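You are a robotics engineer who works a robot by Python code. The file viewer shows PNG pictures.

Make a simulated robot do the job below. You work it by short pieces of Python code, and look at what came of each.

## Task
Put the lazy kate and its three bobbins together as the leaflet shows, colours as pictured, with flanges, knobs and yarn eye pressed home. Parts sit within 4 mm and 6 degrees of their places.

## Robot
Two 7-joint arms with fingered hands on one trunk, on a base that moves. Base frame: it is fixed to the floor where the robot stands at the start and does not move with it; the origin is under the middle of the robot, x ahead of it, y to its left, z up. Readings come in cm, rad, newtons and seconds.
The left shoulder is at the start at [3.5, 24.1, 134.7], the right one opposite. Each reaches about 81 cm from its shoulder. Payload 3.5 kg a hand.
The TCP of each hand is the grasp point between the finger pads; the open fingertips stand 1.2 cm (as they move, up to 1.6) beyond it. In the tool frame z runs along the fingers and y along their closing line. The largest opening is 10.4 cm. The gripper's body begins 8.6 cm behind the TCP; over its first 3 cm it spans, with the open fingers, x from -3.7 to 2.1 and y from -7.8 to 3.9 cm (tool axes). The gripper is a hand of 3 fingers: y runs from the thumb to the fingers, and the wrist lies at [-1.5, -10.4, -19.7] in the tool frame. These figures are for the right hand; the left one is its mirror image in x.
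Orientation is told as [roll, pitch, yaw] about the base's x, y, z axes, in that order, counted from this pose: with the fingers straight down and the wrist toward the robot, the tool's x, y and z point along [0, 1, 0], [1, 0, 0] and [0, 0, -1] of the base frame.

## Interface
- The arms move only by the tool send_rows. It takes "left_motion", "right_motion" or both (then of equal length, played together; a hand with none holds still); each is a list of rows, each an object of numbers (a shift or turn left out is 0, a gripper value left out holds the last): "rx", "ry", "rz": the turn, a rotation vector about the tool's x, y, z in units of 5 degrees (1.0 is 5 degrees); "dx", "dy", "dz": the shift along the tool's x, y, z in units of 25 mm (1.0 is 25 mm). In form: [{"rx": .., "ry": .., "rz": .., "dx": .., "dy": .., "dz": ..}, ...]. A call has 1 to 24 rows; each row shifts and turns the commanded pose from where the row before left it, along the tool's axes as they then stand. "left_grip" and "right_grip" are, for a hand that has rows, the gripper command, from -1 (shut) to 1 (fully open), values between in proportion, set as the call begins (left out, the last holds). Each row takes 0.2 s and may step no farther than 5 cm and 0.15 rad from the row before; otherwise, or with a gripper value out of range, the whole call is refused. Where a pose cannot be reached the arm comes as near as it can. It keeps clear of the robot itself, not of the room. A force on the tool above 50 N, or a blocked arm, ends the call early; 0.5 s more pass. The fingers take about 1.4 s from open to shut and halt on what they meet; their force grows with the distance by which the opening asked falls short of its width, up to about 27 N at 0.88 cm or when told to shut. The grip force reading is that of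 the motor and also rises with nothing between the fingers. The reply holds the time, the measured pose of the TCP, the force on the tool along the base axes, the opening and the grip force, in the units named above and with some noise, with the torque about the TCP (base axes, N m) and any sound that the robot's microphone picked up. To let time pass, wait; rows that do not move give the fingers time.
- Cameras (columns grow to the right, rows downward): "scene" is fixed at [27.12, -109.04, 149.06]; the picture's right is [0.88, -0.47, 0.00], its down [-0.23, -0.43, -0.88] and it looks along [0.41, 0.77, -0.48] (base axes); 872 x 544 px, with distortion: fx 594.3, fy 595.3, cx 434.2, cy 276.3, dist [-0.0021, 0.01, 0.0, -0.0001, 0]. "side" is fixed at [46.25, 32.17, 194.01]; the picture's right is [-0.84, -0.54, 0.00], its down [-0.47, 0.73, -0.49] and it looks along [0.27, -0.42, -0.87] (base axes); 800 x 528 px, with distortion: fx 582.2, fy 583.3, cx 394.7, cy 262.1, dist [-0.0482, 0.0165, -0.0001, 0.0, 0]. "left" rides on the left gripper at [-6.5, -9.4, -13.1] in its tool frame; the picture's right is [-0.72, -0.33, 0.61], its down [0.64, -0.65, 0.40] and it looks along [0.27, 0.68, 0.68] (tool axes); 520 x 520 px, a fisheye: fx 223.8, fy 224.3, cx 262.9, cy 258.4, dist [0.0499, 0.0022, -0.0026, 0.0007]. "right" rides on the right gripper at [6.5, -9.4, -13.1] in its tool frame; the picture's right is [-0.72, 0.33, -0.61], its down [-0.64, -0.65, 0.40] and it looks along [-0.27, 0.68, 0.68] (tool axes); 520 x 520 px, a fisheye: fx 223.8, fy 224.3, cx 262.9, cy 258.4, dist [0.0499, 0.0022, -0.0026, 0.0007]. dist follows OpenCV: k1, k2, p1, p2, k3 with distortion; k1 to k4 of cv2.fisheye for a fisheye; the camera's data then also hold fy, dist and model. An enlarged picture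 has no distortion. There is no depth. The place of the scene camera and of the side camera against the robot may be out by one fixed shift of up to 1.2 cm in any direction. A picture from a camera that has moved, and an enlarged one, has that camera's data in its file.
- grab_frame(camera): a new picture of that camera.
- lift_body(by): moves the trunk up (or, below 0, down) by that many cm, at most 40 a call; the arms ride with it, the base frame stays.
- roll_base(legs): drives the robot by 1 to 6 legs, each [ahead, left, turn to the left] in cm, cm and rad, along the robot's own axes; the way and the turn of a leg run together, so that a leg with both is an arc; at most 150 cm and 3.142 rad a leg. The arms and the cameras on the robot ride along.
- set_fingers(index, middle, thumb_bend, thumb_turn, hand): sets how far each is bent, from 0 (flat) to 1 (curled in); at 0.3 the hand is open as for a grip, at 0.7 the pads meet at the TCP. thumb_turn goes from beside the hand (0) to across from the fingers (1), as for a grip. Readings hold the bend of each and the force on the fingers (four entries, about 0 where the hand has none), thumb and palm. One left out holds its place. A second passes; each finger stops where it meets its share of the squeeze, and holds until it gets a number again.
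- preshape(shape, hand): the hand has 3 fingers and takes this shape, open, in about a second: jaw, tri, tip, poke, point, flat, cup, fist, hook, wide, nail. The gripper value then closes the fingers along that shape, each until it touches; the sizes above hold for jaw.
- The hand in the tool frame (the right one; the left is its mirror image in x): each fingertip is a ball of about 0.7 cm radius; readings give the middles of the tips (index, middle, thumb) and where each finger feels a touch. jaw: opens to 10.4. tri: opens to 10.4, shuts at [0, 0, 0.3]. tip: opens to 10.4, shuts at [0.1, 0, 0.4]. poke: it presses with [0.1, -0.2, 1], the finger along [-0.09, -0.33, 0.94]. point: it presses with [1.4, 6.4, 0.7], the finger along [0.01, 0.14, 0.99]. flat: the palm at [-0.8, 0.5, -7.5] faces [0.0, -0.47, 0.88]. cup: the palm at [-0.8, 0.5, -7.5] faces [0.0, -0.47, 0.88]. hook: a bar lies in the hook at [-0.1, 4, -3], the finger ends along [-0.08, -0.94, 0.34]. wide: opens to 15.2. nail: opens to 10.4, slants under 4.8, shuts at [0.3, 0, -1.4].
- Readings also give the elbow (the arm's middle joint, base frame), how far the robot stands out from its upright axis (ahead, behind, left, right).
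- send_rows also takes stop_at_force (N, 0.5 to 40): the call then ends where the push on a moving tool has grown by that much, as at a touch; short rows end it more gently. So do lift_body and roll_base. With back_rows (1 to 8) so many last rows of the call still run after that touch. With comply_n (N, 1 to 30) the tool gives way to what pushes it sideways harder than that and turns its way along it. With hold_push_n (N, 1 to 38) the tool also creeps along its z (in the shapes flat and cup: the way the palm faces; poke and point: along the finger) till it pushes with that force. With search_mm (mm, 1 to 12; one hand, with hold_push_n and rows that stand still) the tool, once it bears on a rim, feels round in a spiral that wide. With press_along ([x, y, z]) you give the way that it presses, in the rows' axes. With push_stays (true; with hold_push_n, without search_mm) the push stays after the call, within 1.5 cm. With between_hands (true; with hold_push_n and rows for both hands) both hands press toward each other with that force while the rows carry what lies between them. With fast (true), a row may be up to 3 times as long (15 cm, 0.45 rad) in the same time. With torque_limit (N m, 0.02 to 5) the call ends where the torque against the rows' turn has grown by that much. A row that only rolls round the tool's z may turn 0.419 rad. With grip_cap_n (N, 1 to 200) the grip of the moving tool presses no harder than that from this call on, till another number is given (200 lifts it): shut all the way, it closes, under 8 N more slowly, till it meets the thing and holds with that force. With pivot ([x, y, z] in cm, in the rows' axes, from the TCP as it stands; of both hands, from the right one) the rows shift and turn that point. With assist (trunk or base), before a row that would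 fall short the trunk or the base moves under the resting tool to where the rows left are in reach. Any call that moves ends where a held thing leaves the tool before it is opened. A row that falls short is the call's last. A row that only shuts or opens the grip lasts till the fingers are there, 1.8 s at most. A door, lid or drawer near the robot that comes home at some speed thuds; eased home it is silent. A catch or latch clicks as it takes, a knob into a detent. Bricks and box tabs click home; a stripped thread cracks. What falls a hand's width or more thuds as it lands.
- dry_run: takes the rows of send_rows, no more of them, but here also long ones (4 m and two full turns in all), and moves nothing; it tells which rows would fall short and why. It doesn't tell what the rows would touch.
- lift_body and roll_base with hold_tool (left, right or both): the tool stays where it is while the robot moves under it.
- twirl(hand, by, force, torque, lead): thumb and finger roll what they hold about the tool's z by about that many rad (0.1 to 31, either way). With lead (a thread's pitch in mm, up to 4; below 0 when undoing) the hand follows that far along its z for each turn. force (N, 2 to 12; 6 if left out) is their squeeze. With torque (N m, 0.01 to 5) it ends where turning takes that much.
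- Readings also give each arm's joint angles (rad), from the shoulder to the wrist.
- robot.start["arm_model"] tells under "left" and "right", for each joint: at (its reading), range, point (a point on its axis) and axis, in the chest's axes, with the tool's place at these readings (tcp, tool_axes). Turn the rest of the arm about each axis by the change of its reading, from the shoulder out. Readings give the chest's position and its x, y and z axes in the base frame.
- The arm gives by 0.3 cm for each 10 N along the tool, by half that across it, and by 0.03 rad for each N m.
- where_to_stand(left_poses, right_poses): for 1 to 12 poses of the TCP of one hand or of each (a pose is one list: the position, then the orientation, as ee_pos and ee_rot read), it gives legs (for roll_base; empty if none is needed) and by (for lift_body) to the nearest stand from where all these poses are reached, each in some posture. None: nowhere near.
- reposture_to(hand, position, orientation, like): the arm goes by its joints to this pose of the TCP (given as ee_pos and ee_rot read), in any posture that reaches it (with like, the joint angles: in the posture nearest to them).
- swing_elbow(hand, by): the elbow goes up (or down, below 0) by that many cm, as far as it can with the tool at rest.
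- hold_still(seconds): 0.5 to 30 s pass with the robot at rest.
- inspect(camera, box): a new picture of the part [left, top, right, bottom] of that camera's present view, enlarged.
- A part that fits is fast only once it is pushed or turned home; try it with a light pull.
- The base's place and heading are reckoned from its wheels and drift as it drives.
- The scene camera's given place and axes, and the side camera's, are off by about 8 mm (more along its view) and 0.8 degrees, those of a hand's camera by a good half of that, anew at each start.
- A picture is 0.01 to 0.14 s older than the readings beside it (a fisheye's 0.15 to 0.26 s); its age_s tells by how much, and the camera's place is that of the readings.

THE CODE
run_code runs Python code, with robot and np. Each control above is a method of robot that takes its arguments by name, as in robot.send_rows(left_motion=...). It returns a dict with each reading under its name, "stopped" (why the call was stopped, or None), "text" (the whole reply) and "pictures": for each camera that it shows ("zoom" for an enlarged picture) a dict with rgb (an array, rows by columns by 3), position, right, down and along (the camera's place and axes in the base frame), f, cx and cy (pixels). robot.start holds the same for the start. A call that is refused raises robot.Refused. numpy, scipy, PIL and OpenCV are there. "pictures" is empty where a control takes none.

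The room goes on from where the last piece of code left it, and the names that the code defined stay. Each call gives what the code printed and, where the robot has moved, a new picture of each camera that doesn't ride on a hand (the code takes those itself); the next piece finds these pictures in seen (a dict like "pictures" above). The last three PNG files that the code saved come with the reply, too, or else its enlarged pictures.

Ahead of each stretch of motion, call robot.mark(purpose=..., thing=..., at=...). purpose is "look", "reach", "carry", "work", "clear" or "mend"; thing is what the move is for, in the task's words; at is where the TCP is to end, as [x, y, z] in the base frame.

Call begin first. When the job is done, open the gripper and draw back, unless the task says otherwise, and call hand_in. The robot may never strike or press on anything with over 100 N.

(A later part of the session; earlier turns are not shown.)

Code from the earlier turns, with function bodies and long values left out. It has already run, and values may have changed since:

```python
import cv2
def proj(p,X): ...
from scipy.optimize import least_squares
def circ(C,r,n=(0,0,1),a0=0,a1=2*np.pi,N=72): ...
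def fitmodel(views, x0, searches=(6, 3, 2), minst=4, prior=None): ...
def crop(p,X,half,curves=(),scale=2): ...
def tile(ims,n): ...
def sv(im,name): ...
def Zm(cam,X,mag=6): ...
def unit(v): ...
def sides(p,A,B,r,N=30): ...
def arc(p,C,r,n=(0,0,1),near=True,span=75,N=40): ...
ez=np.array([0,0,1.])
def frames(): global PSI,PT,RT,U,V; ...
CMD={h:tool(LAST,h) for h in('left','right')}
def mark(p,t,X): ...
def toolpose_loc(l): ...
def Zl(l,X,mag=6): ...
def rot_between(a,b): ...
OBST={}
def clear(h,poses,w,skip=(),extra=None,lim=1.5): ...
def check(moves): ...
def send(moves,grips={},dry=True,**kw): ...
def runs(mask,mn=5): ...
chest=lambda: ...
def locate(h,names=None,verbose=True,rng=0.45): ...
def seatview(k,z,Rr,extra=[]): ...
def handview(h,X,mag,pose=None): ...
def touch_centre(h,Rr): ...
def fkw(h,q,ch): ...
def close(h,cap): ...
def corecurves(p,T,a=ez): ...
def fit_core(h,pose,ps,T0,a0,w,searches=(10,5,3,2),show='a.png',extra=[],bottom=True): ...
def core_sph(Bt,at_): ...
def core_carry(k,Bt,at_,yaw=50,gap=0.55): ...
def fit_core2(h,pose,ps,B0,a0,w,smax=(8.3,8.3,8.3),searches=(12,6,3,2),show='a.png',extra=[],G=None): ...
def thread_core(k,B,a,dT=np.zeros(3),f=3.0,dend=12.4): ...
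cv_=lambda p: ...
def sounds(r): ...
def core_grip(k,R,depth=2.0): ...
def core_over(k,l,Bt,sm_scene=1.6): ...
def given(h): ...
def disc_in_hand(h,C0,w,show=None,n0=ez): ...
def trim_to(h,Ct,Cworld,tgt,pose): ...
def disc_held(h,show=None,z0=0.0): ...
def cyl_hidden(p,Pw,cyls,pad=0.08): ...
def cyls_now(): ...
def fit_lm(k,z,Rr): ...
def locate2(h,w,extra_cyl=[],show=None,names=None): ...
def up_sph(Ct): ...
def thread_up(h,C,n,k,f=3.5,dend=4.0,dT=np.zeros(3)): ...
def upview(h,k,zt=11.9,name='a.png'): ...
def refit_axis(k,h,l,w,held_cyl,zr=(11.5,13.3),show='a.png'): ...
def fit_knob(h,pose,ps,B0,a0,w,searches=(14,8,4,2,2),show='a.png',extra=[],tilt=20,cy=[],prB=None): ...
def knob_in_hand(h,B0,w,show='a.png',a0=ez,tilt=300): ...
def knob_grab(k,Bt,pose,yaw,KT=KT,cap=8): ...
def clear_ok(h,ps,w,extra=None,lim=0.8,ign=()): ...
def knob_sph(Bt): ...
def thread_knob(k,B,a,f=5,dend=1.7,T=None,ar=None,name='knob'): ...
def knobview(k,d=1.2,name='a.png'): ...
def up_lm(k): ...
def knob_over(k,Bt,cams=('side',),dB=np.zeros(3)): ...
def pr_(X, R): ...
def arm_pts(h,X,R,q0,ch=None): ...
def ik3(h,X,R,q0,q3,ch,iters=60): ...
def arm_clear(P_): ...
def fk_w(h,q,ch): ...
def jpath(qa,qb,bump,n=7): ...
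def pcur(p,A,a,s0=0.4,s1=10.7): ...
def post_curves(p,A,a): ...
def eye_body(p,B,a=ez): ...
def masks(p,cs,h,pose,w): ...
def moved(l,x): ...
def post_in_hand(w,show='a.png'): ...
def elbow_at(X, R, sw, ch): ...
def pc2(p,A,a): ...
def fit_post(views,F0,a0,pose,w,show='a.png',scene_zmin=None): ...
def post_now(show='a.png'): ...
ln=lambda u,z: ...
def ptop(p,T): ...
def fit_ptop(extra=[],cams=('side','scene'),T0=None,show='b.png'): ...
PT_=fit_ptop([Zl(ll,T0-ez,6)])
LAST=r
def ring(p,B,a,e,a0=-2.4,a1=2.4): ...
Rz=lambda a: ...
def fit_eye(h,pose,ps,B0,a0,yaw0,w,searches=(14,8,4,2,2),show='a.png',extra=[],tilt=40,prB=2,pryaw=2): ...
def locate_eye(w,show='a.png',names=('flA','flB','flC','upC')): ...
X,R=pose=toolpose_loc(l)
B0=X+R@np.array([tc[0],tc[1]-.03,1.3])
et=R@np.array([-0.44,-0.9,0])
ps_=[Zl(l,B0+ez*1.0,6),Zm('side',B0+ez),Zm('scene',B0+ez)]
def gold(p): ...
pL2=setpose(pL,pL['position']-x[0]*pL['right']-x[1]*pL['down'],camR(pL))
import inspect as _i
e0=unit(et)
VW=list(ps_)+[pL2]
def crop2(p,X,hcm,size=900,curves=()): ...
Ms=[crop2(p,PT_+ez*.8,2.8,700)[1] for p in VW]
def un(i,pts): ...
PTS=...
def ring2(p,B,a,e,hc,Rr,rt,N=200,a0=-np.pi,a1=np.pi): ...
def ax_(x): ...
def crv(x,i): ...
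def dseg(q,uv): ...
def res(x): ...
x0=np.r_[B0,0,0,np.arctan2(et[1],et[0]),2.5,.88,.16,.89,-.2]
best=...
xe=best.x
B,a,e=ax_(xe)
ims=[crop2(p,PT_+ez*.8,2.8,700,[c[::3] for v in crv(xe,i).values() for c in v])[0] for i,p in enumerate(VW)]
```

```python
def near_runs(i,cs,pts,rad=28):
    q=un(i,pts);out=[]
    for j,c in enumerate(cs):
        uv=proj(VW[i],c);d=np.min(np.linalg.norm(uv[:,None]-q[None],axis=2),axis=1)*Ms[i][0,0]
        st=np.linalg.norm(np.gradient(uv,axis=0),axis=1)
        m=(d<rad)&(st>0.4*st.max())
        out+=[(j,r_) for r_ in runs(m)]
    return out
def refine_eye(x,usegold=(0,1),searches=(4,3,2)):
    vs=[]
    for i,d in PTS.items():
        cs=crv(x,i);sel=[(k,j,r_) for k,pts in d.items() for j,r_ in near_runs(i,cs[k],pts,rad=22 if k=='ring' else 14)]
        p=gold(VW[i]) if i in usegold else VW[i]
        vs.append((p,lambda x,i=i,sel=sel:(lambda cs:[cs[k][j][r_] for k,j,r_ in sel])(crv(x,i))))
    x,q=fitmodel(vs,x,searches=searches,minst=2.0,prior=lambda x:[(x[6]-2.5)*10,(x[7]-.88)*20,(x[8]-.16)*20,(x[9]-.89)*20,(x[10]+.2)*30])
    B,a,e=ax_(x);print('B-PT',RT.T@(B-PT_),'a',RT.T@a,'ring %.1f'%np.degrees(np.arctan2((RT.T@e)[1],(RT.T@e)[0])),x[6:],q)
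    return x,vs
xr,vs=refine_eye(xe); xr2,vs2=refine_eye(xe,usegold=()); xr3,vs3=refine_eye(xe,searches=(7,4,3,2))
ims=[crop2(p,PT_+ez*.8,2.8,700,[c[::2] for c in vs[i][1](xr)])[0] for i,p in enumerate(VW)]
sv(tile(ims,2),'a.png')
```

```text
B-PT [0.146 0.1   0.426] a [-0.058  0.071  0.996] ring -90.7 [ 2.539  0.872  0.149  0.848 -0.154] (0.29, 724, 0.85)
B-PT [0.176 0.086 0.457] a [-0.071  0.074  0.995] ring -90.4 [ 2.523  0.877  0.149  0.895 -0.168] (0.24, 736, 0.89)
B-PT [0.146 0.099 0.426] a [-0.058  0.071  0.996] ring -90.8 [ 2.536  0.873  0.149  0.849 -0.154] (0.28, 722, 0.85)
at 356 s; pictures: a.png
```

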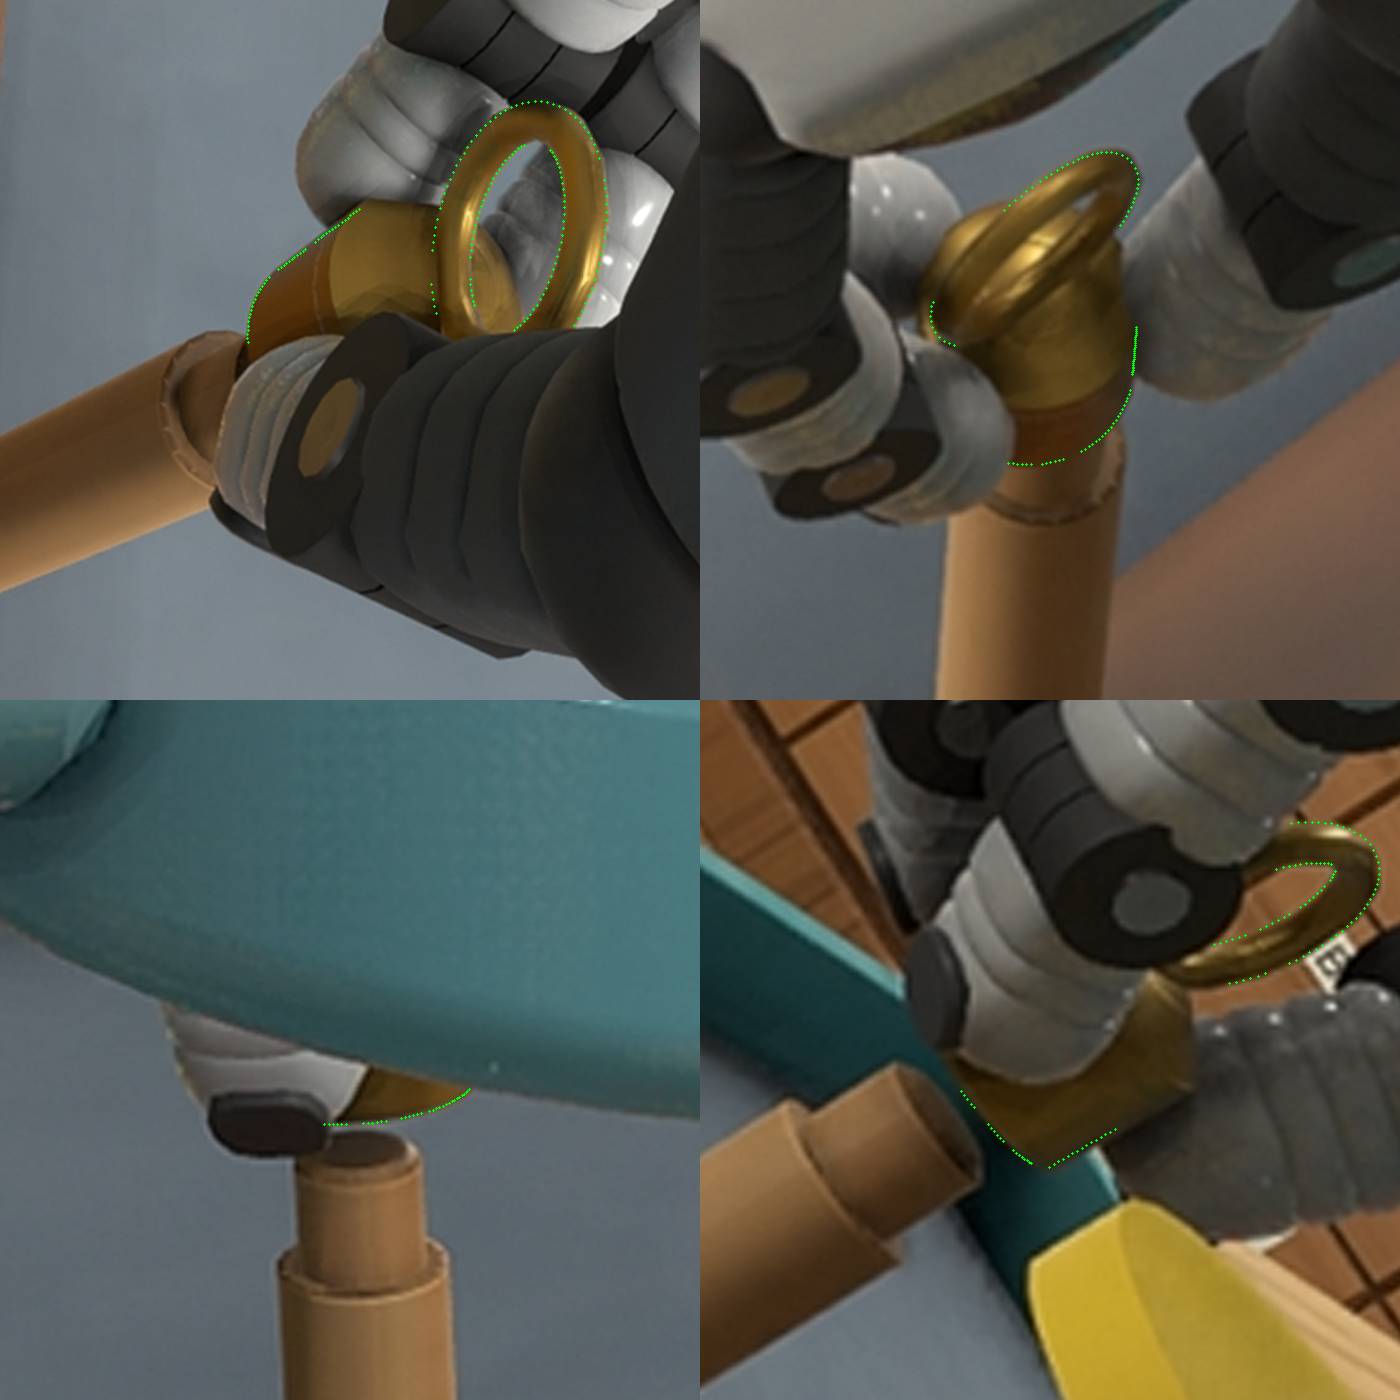

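```python
h='right'
xm=(xr+xr2)/2;Be,ae,ee=ax_(xm)
CMD[h]=pose
X,R=CMD[h]
dR=rot_between(ae,ez);e2=RT.T@(dR@ee);print('ring after squaring',np.degrees(np.arctan2(e2[1],e2[0])))
off=dR@(X-Be)
pp=[(PT_+ez*d+off,dR@R) for d in (0.3,0,-0.5,-1.1,-1.7)]
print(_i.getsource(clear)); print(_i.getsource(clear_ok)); print(list(OBST.keys()) if isinstance(OBST,dict) else OBST)
print(LAST.get('right_touch'),LAST.get('right_opening'))
for w in (1.8,4.0): print(w,clear(h,pp,w))
print(check({h:pp}))
```

```text
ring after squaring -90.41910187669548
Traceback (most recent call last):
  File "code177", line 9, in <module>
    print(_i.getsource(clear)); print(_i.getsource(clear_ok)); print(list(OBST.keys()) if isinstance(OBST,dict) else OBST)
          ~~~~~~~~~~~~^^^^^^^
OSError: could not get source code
at 356 s; pictures: none, as the robot has not moved
```

```python
print(list(OBST.keys()) if isinstance(OBST,dict) else OBST)
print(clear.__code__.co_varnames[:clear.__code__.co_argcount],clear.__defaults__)
print({k:v for k,v in LAST.items() if 'right' in k})
for w in (1.8,4.0): print(w,clear(h,pp,w))
print(check({h:pp}))
```

```text
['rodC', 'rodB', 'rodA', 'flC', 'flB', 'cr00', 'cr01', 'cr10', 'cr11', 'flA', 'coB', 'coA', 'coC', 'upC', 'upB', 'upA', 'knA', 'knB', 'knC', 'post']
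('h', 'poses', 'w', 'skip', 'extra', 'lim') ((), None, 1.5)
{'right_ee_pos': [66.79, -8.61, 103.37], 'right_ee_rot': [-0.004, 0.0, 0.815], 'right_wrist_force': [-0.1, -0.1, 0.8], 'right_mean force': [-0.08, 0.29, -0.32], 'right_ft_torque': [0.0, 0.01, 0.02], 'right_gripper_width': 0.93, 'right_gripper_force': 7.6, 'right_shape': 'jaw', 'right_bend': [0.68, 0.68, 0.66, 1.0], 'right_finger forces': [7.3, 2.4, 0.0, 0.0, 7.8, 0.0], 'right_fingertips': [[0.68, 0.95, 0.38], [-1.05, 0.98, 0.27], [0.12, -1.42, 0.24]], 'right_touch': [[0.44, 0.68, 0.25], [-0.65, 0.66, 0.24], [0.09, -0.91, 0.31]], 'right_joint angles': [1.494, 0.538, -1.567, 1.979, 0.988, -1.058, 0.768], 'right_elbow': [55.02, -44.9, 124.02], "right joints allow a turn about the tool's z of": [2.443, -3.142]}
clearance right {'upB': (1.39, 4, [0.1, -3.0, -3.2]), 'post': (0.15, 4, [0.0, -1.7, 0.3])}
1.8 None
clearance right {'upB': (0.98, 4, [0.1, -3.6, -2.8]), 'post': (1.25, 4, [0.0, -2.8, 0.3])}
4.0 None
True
at 356 s; pictures: scene, side
```

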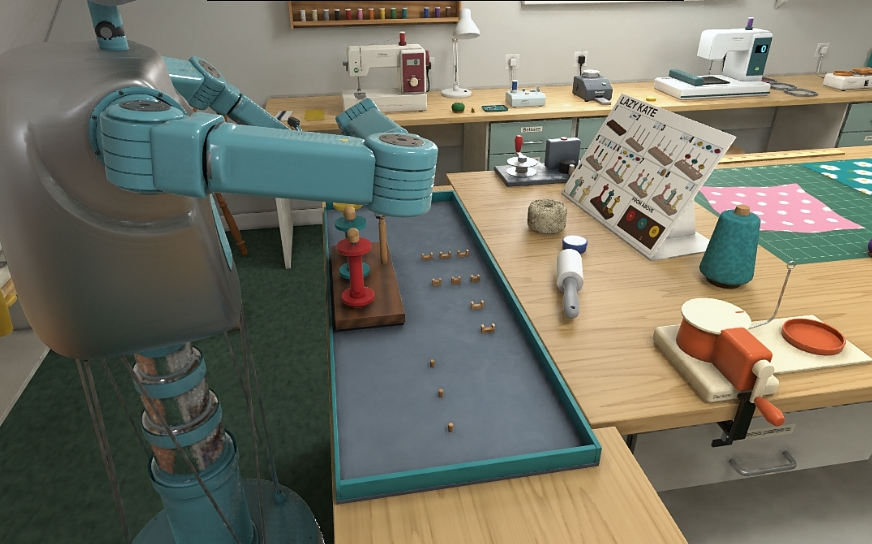

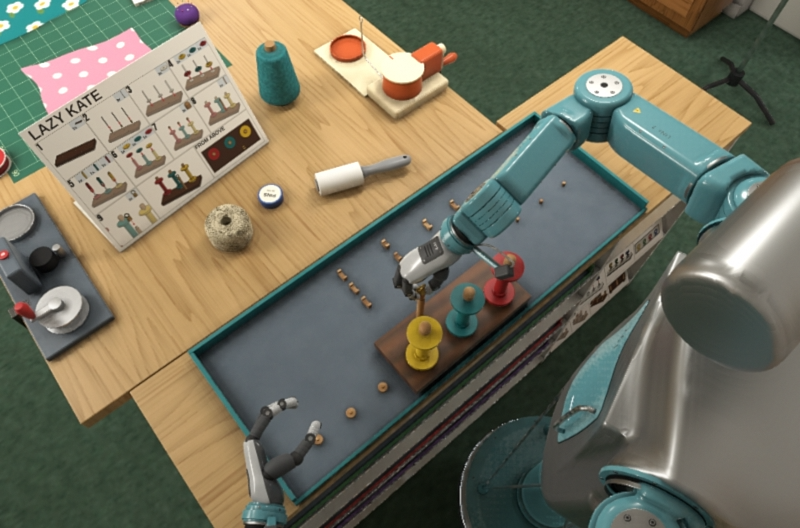

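```python
r,offE=thread_knob('P',Be,ae,f=5,dend=1.7,T=PT_,ar=ez,name='yarn eye')
print(r['stopped']); print(r['text'][:900])
```

```text
right t 359.1 stop stopped in row 13 (right hand): the force on the tool changed by as much as was asked; the commanded pose now lies on the row's line, as far along as the tool got uvz [ 66.142  11.504 101.76 ] rpy [ 4.7 -1.9 63.5] F [-0.25   0.131  0.8  ] T [-0.035 -0.021  0.04 ] w 0.87 gf 7.8
   tips [[0.68, 0.95, 0.38], [-1.17, 1.14, 0.54], [0.01, -1.34, 0.32]] ff [6.6, 2.2, 0.1, 0.1, 7.6, 0.0] q [1.421, 0.585, -1.553, 1.972, 0.979, -0.96, 0.754]
   >> right_touch: [[0.4, 0.7, 0.3], [-0.68, 0.66, 0.49], [-0.04, -0.76, 0.18]]
   >> right joints allow a turn about the tool's z of: [2.443, -3.142]
   >> stopped in row 13 (right hand): the force on the tool changed by as much as was asked; the commanded pose now lies on the row's line, as far along as the tool got
base below tip 1.2605850513859593 []
stopped in row 13 (right hand): the force on the tool changed by as much as was asked; the commanded pose now lies on the row's line, as far along as the tool got
t: 359.1
left_ee_pos: [70.77, 20.25, 103.94]
left_ee_rot: [-1.567, -0.001, -0.155]
left_wrist_force: [-0.2, 0.7, 0.9]
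left_ft_torque: [-0.04, 0.0, 0.01]
left_gripper_width: 3.6
left_gripper_force: 0.1
left_shape: jaw
left_bend: [0.55, 0.55, 0.56, 1.0]
left_finger forces: [0.0, 0.0, 0.0, 0.1, 0.0, 0.1]
left_fingertips: [[-0.64, 2.69, 0.36], [1.09, 2.57, 0.4], [0.03, -2.69, 0.31]]
left_joint angles: [1.339, 1.009, -2.072, 1.15, 0.604, 1.159, 2.292]
left_elbow: [42.79, 40.51, 121.37]
right_ee_pos: [66.57, -8.69, 101.76]
right_ee_rot: [0.082, -0.034, 0.807]
right_wrist_force: [-0.2, 0.2, 0.8]
right_ft_torque: [-0.04, -0.01, 0.04]
right_gripper_width: 0.87
right_gripper_force: 7.8
right_shape: jaw
right_bend: [0.68, 0.67, 0.66, 1.0]
right_finger forces: [6.6, 2.2, 0.1, 0.1, 7.6, 0.0]
right_fingertips: [[0.68, 0.95, 0.38], [-1.17, 1.14, 0.54], [0.01, -1.34, 0.32]]
right_touch: [[0.4, 0.7, 0.3]
at 359 s; pictures: scene, side
```

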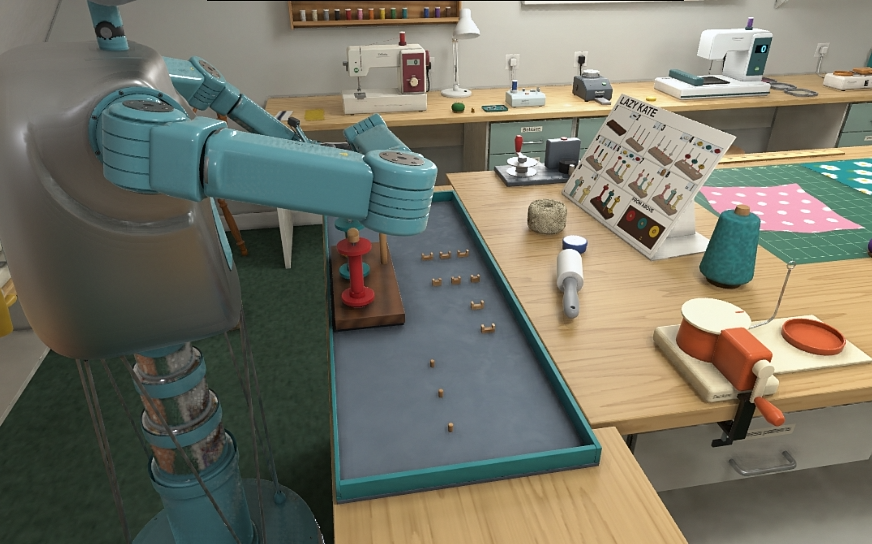

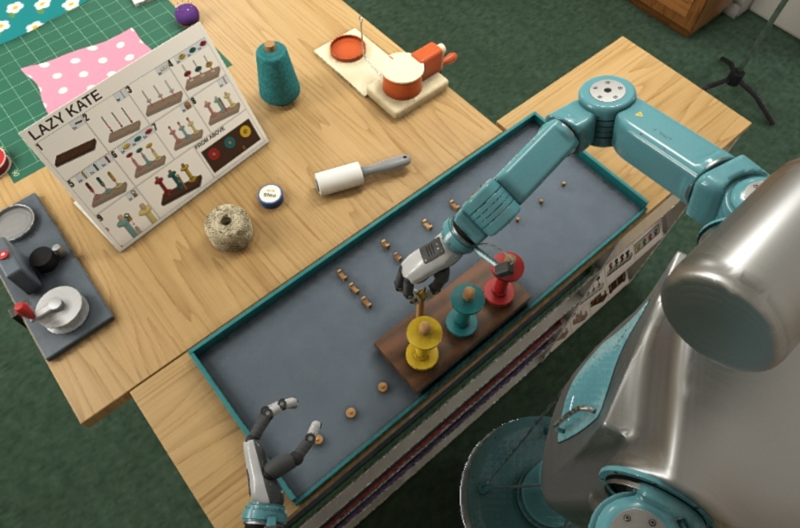

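```python
print(r['text'][900:])
def align_post(p,show=False):
    # shift the picture's camera so that the post shaft agrees with the model (across its axis)
    A=PT_-ez*11.9
    def f(x): return sides(p,A+ez*6.5+x[0]*s_,A+ez*10.2+x[0]*s_,.685,30)
    s_=unit(np.cross(ez,p['position']-PT_))
    x,q=fitmodel([(p,f)],[0.],searches=(10,5,3,2),minst=2.5)
    p2=dict(p);p2['position']=p['position']-x[0]*s_;print('shift',x,q);return p2
l=locate2('right',0.9,names=['flA','flB','flC','upA','upB','upC','holeP'])
pose=toolpose_loc(l);print(RT.T@pose[0],RT.T@CMD[h][0])
pR=Zl(l,PT_);pS=Zm('side',PT_)
print({k:(v if k!='rgb' else v.shape) for k,v in pL2.items() if k in('position','f','cx','cy','cam')})
pLn=Zm('left',PT_)
print({k:(v if k!='rgb' else v.shape) for k,v in pLn.items() if k in('position','f','cx','cy','cam')})
VW2=[pR,pS,pLn]
ims=[]
for p in VW2:
    A=PT_-ez*11.9;Bq=PT_-ez*1.1
    cur=sides(p,A+ez*8,A+ez*10.8,.685,30)+[arc(p,Bq,.89)]+sides(p,Bq,Bq+ez*1.3,.89,12)+[c[::3] for c in ring2(p,Bq,ez,V,2.53,.875,.149)]
    ims.append(crop2(p,PT_,2.8,640)[0]);ims.append(crop2(p,PT_,2.8,640,cur)[0])
sv(tile(ims[0::2]+ims[1::2],3),'a.png')
```

```text
, [-0.68, 0.66, 0.49], [-0.04, -0.76, 0.18]]
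right_joint angles: [1.421, 0.585, -1.553, 1.972, 0.979, -0.96, 0.754]
right_elbow: [53.9, -45.99, 122.24]
right joints allow a turn about the tool's z of: [2.443, -3.142]
trunk travel left (down, up): [-37.7, 37.7]
robot x, y, heading: [21.96, -8.01, 0.021]
stands out: [55.8, 24.0, 55.7, 44.1]
chest position: [24.99, -8.18, 128.36]
chest axes: [[0.997, 0.0225, -0.0741], [-0.0226, 0.9997, 0.0], [0.0741, 0.0017, 0.9972]]
stopped in row 13 (right hand): the force on the tool changed by as much as was asked; the commanded pose now lies on the row's line, as far along as the tool got
locate2 4 (0.31, 332, 0.86) shift [-0.008  0.098  0.077] [ 0.5 -0.  -2.4] TCP [ 65.998  11.668 101.827] minus reading [-0.144  0.164  0.067] minus CMD [-0.144  0.164  0.067]
[ 65.998  11.668 101.827] [ 66.142  11.504 101.76 ]
{'position': array([ 62.831,  35.189, 110.481]), 'f': 969.0, 'cx': -226.5, 'cy': -156.6, 'cam': 'left'}
{'position': array([ 62.91 ,  35.214, 110.529]), 'f': 992.2, 'cx': -209.2, 'cy': -188.3, 'cam': 'left'}
at 359 s; pictures: a.png
```

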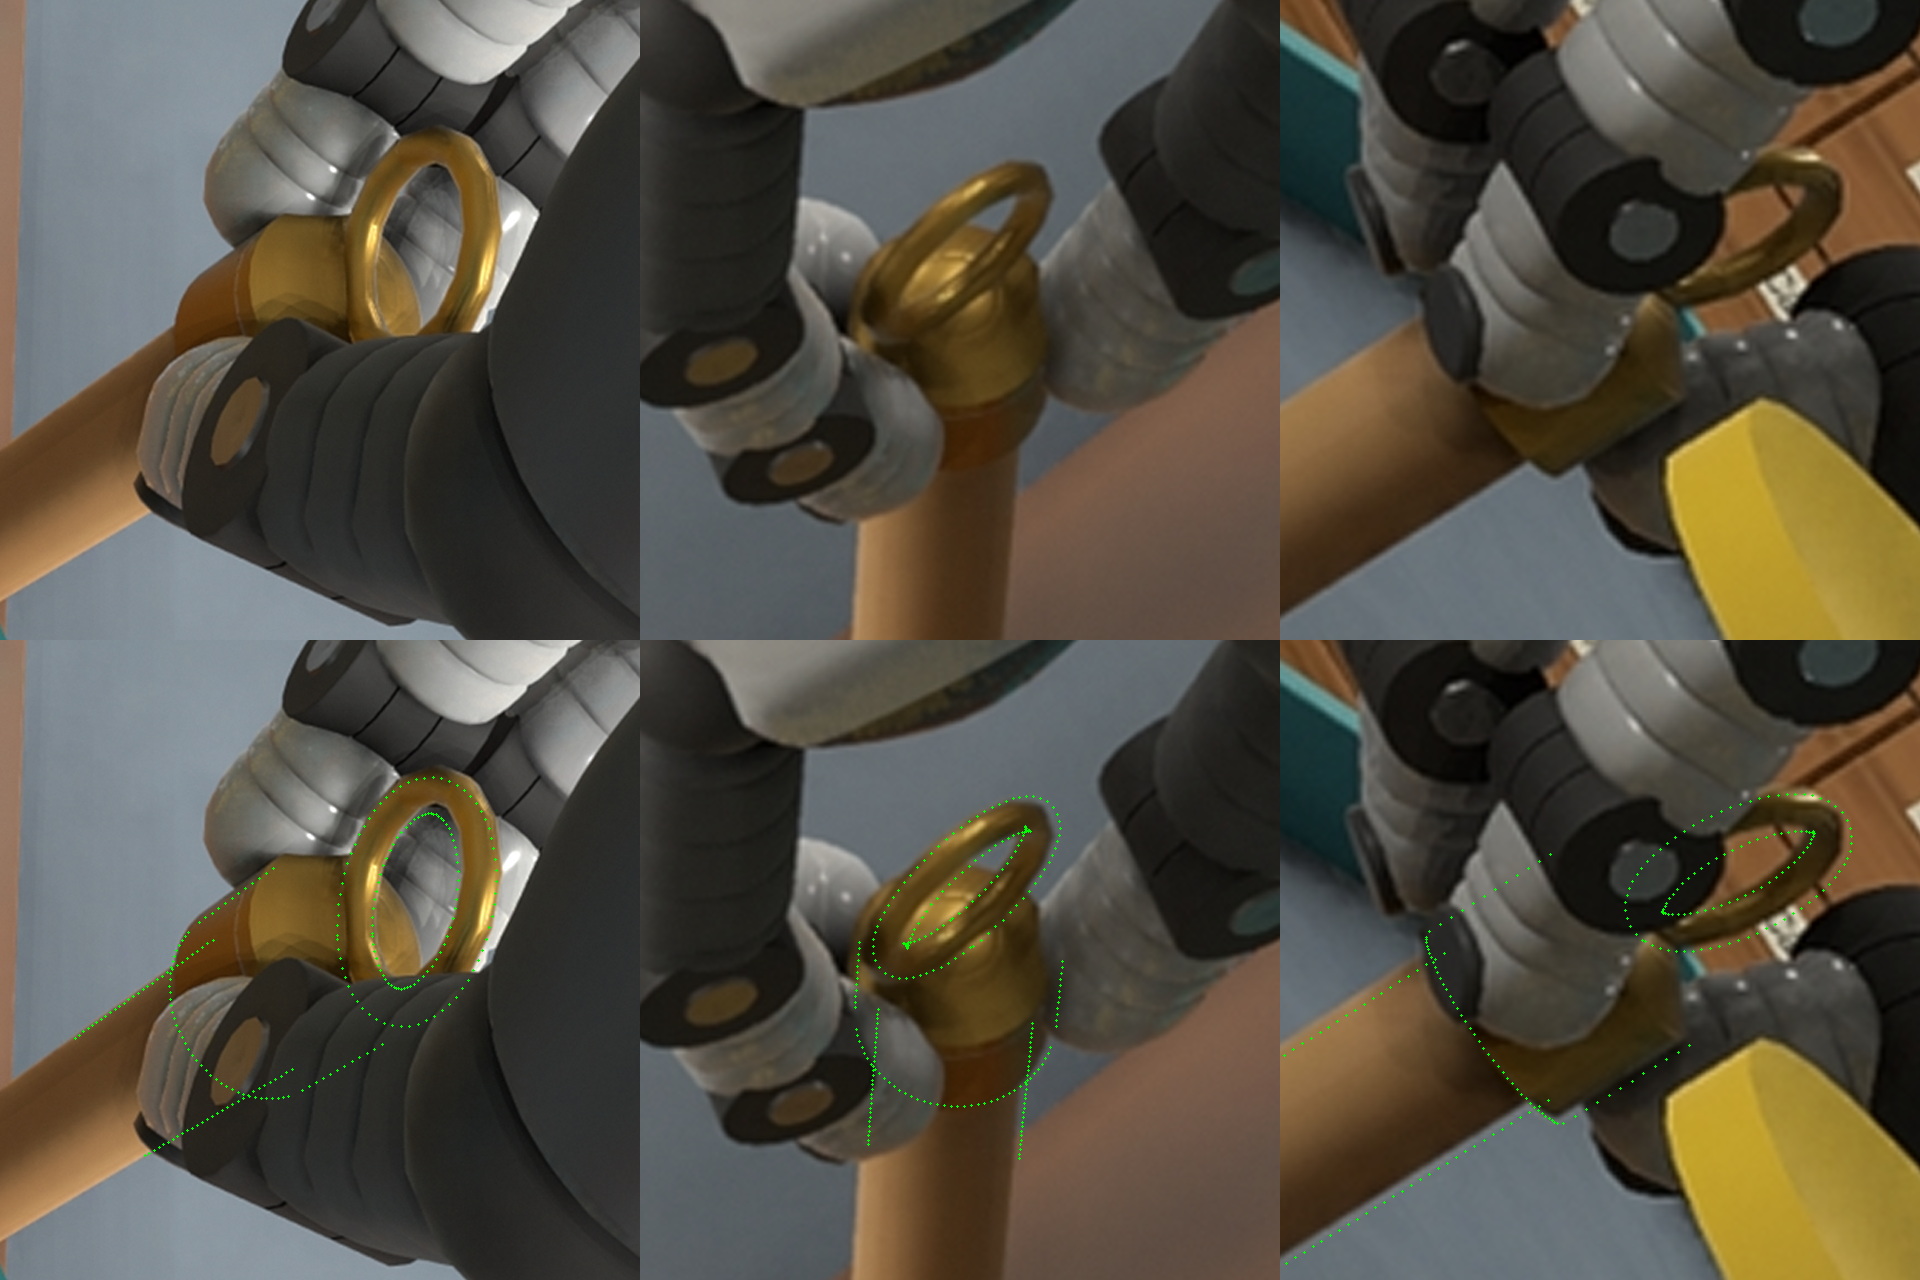

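```python
pLb=Zm('left',PT_-ez*1.0,mag=8) 
ims=[]
for p in (pL2,pLn,pLb):
    im=crop2(p,PT_-ez*.9,1.6,640)[0]
    ims.append(np.clip(255*(im/255.)**0.6,0,255).astype(np.uint8))
for p in (pL2,pLn,pLb):
    ims.append(crop2(p,PT_-ez*.9,4.5,640)[0])
sv(tile(ims,3),'a.png')
```

```text
at 359 s; pictures: a.png
```

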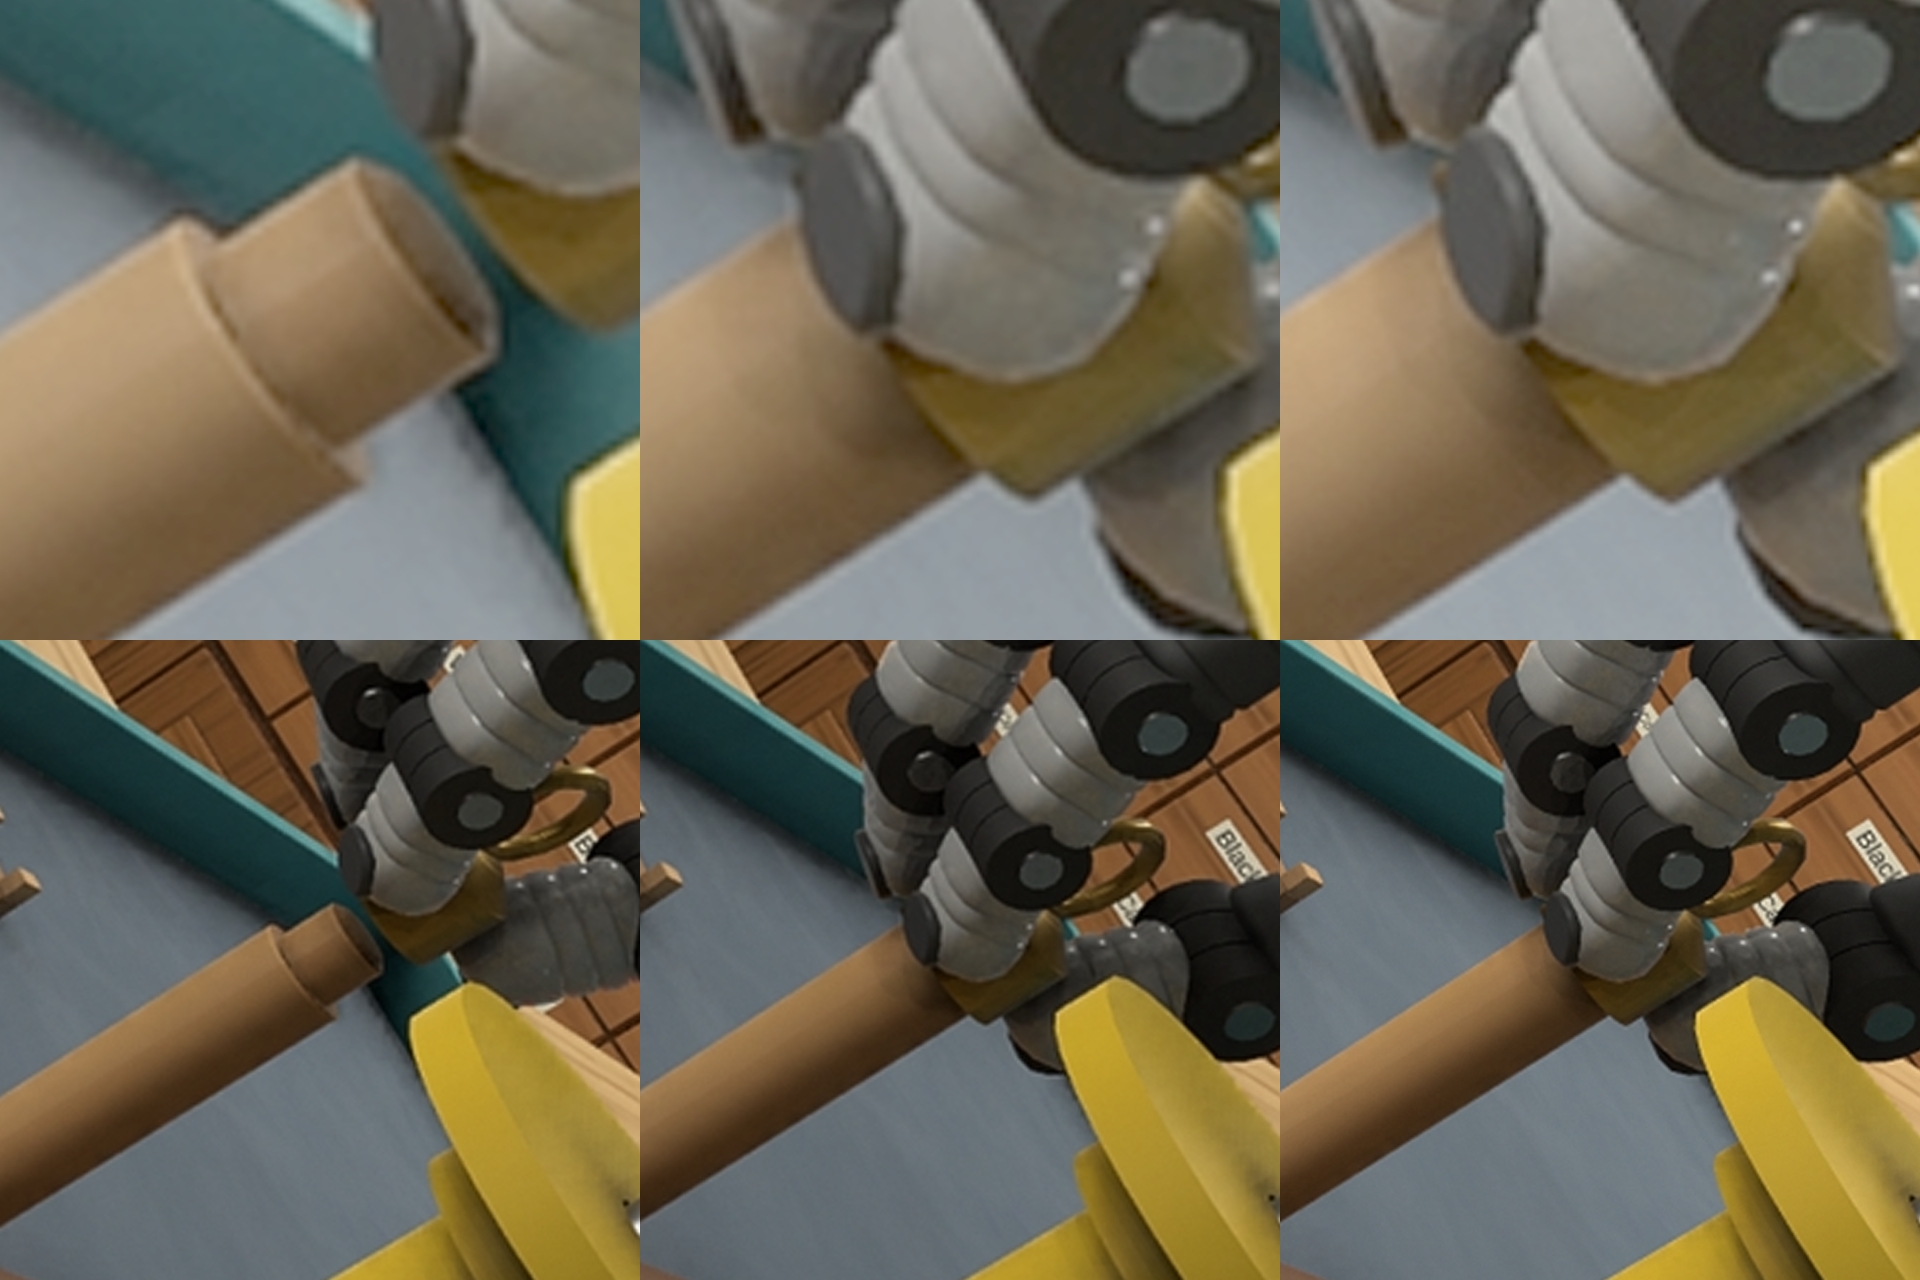

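```python
z1=robot.inspect(camera='side',box=[190,110,270,180])['pictures']['zoom']['rgb']
z2=robot.inspect(camera='side',box=[95,150,215,250])['pictures']['zoom']['rgb']
z3=robot.inspect(camera='scene',box=[600,190,680,260])['pictures']['zoom']['rgb']
z4=robot.inspect(camera='scene',box=[560,150,650,230])['pictures']['zoom']['rgb']
print([z.shape for z in (z1,z2,z3,z4)])
sv(tile([cv2.resize(z,None,fx=800/z.shape[1],fy=800/z.shape[1],interpolation=cv2.INTER_CUBIC) for z in (z1,z2,z3,z4)],2),'a.png')
```

```text
[(525, 800, 3), (525, 800, 3), (545, 872, 3), (545, 872, 3)]
at 359 s; pictures: a.png
```

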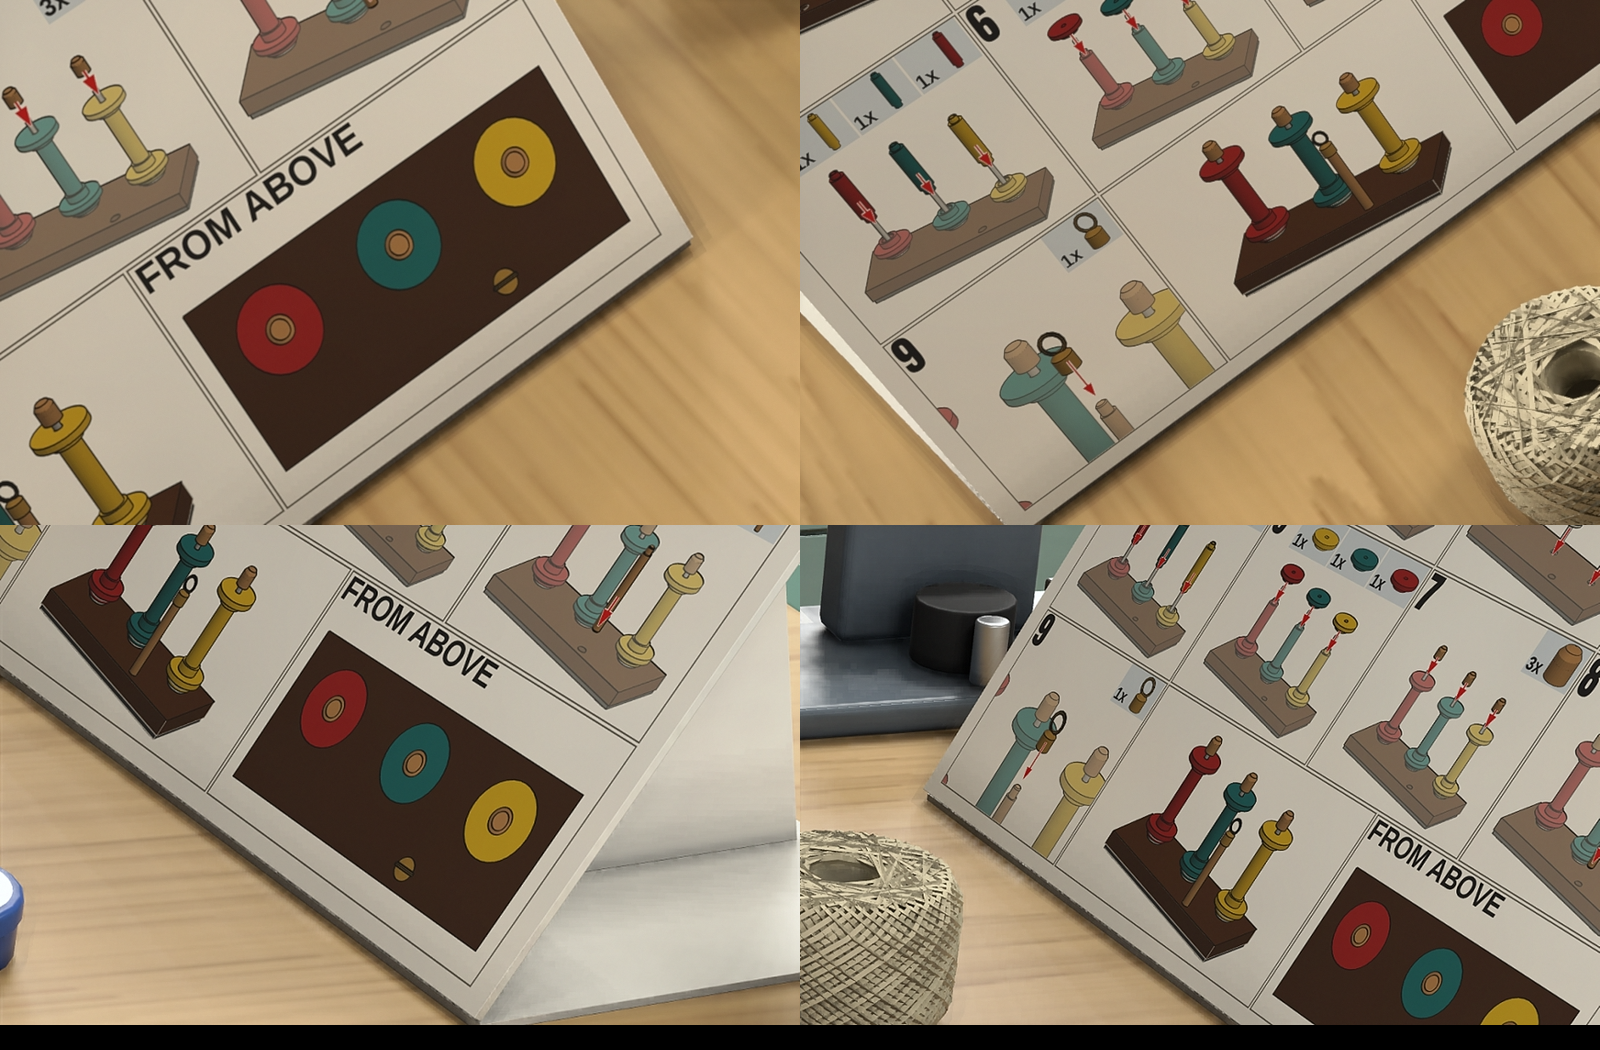

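```python
X,R=CMD[h];sh=np.array([-0.07,-0.04,0])
ps=[(X+sh*min(1,d/0.3)-ez*d,R) for d in (0.15,0.3,0.42,0.52,0.6,0.66)]+[(X+sh-ez*0.66,R)]*2
mark('work','yarn eye',ps[-1][0])
r=send({h:ps},stop_at_force=9)
print(sounds(r),r['stopped'],r.get('right_mean force'))
```

```text
off [-0.013 -0.025  0.49 ] [5.8 0.5 0.1]
right t 360.9 stop None uvz [ 66.074  11.42  101.59 ] rpy [ 4.9 -2.2 63.5] F [-0.257 -0.185  8.8  ] T [-0.019 -0.006 -0.05 ] w 0.96 gf 7.8
   tips [[0.68, 0.95, 0.38], [-1.15, 1.0, 0.49], [0.01, -1.34, 0.32]] ff [6.4, 3.4, 0.0, 0.0, 8.5, 0.0] q [1.412, 0.588, -1.553, 1.972, 0.969, -0.953, 0.752]
   >> left_mean force: [-0.12, -0.3, 0.24]
   >> right_mean force: [-0.23, -0.22, 8.65]
   >> right_touch: [[0.35, 0.65, 0.3], [-0.82, 0.57, 0.36], [-0.03, -0.83, 0.35]]
   >> right joints allow a turn about the tool's z of: [2.443, -3.142]
[] None [-0.23, -0.22, 8.65]
at 361 s; pictures: scene, side
```

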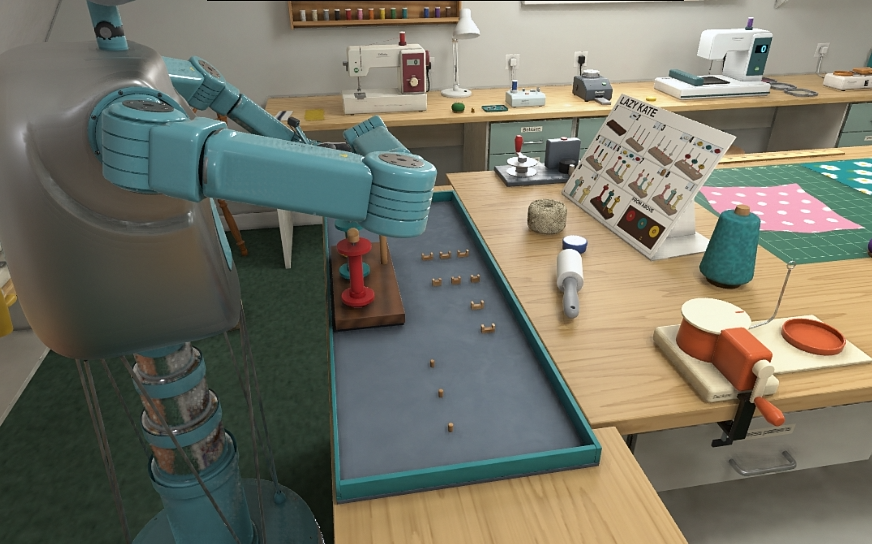

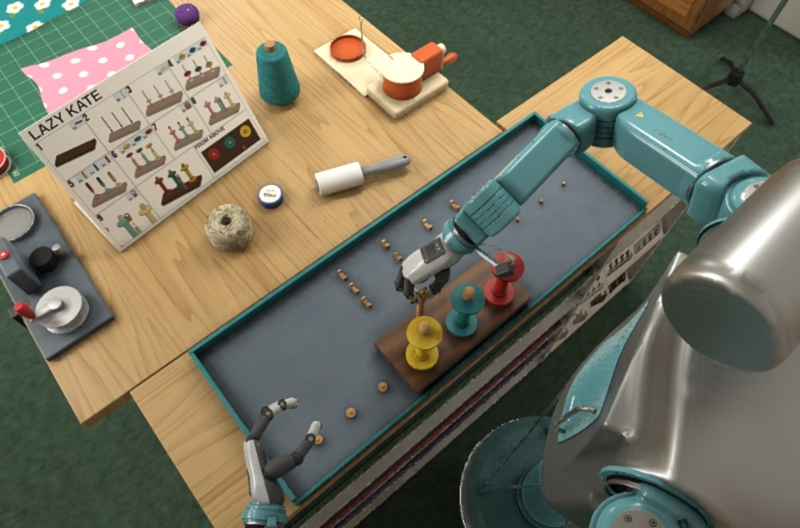

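```python
print([x for x in r['text'].split('\n') if 'heard' in x or 'sound' in x], [k for k in r if 'hear' in k or 'sound' in k])
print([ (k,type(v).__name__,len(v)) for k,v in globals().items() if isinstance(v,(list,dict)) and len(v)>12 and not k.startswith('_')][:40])
l=locate2('right',0.9,names=['flA','flB','flC','upA','upB','upC','holeP'])
VW2=[Zl(l,PT_),Zm('side',PT_),Zm('left',PT_)]
ims=[]
for p in VW2:
    A=PT_-ez*11.9;Bq=PT_-ez*1.1
    cur=sides(p,A+ez*8,A+ez*10.8,.685,30)+[arc(p,Bq,.89)]+sides(p,Bq,Bq+ez*1.3,.89,12)+[c[::3] for c in ring2(p,Bq,ez,V,2.53,.875,.149)]
    ims.append(crop2(p,PT_,2.8,640)[0]);ims.append(crop2(p,PT_,2.8,640,cur)[0])
sv(tile(ims[0::2]+ims[1::2],3),'a.png')
```

```text
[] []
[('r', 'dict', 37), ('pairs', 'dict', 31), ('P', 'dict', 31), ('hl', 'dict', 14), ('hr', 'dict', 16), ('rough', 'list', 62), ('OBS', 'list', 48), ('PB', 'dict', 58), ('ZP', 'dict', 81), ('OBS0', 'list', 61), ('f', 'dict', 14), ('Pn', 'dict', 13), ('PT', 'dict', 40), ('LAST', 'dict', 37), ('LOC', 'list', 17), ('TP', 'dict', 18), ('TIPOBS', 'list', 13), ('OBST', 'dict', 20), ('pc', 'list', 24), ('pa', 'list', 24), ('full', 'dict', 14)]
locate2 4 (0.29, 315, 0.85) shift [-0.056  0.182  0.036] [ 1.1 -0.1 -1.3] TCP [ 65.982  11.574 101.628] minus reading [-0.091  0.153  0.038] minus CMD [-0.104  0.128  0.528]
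at 361 s; pictures: a.png
```

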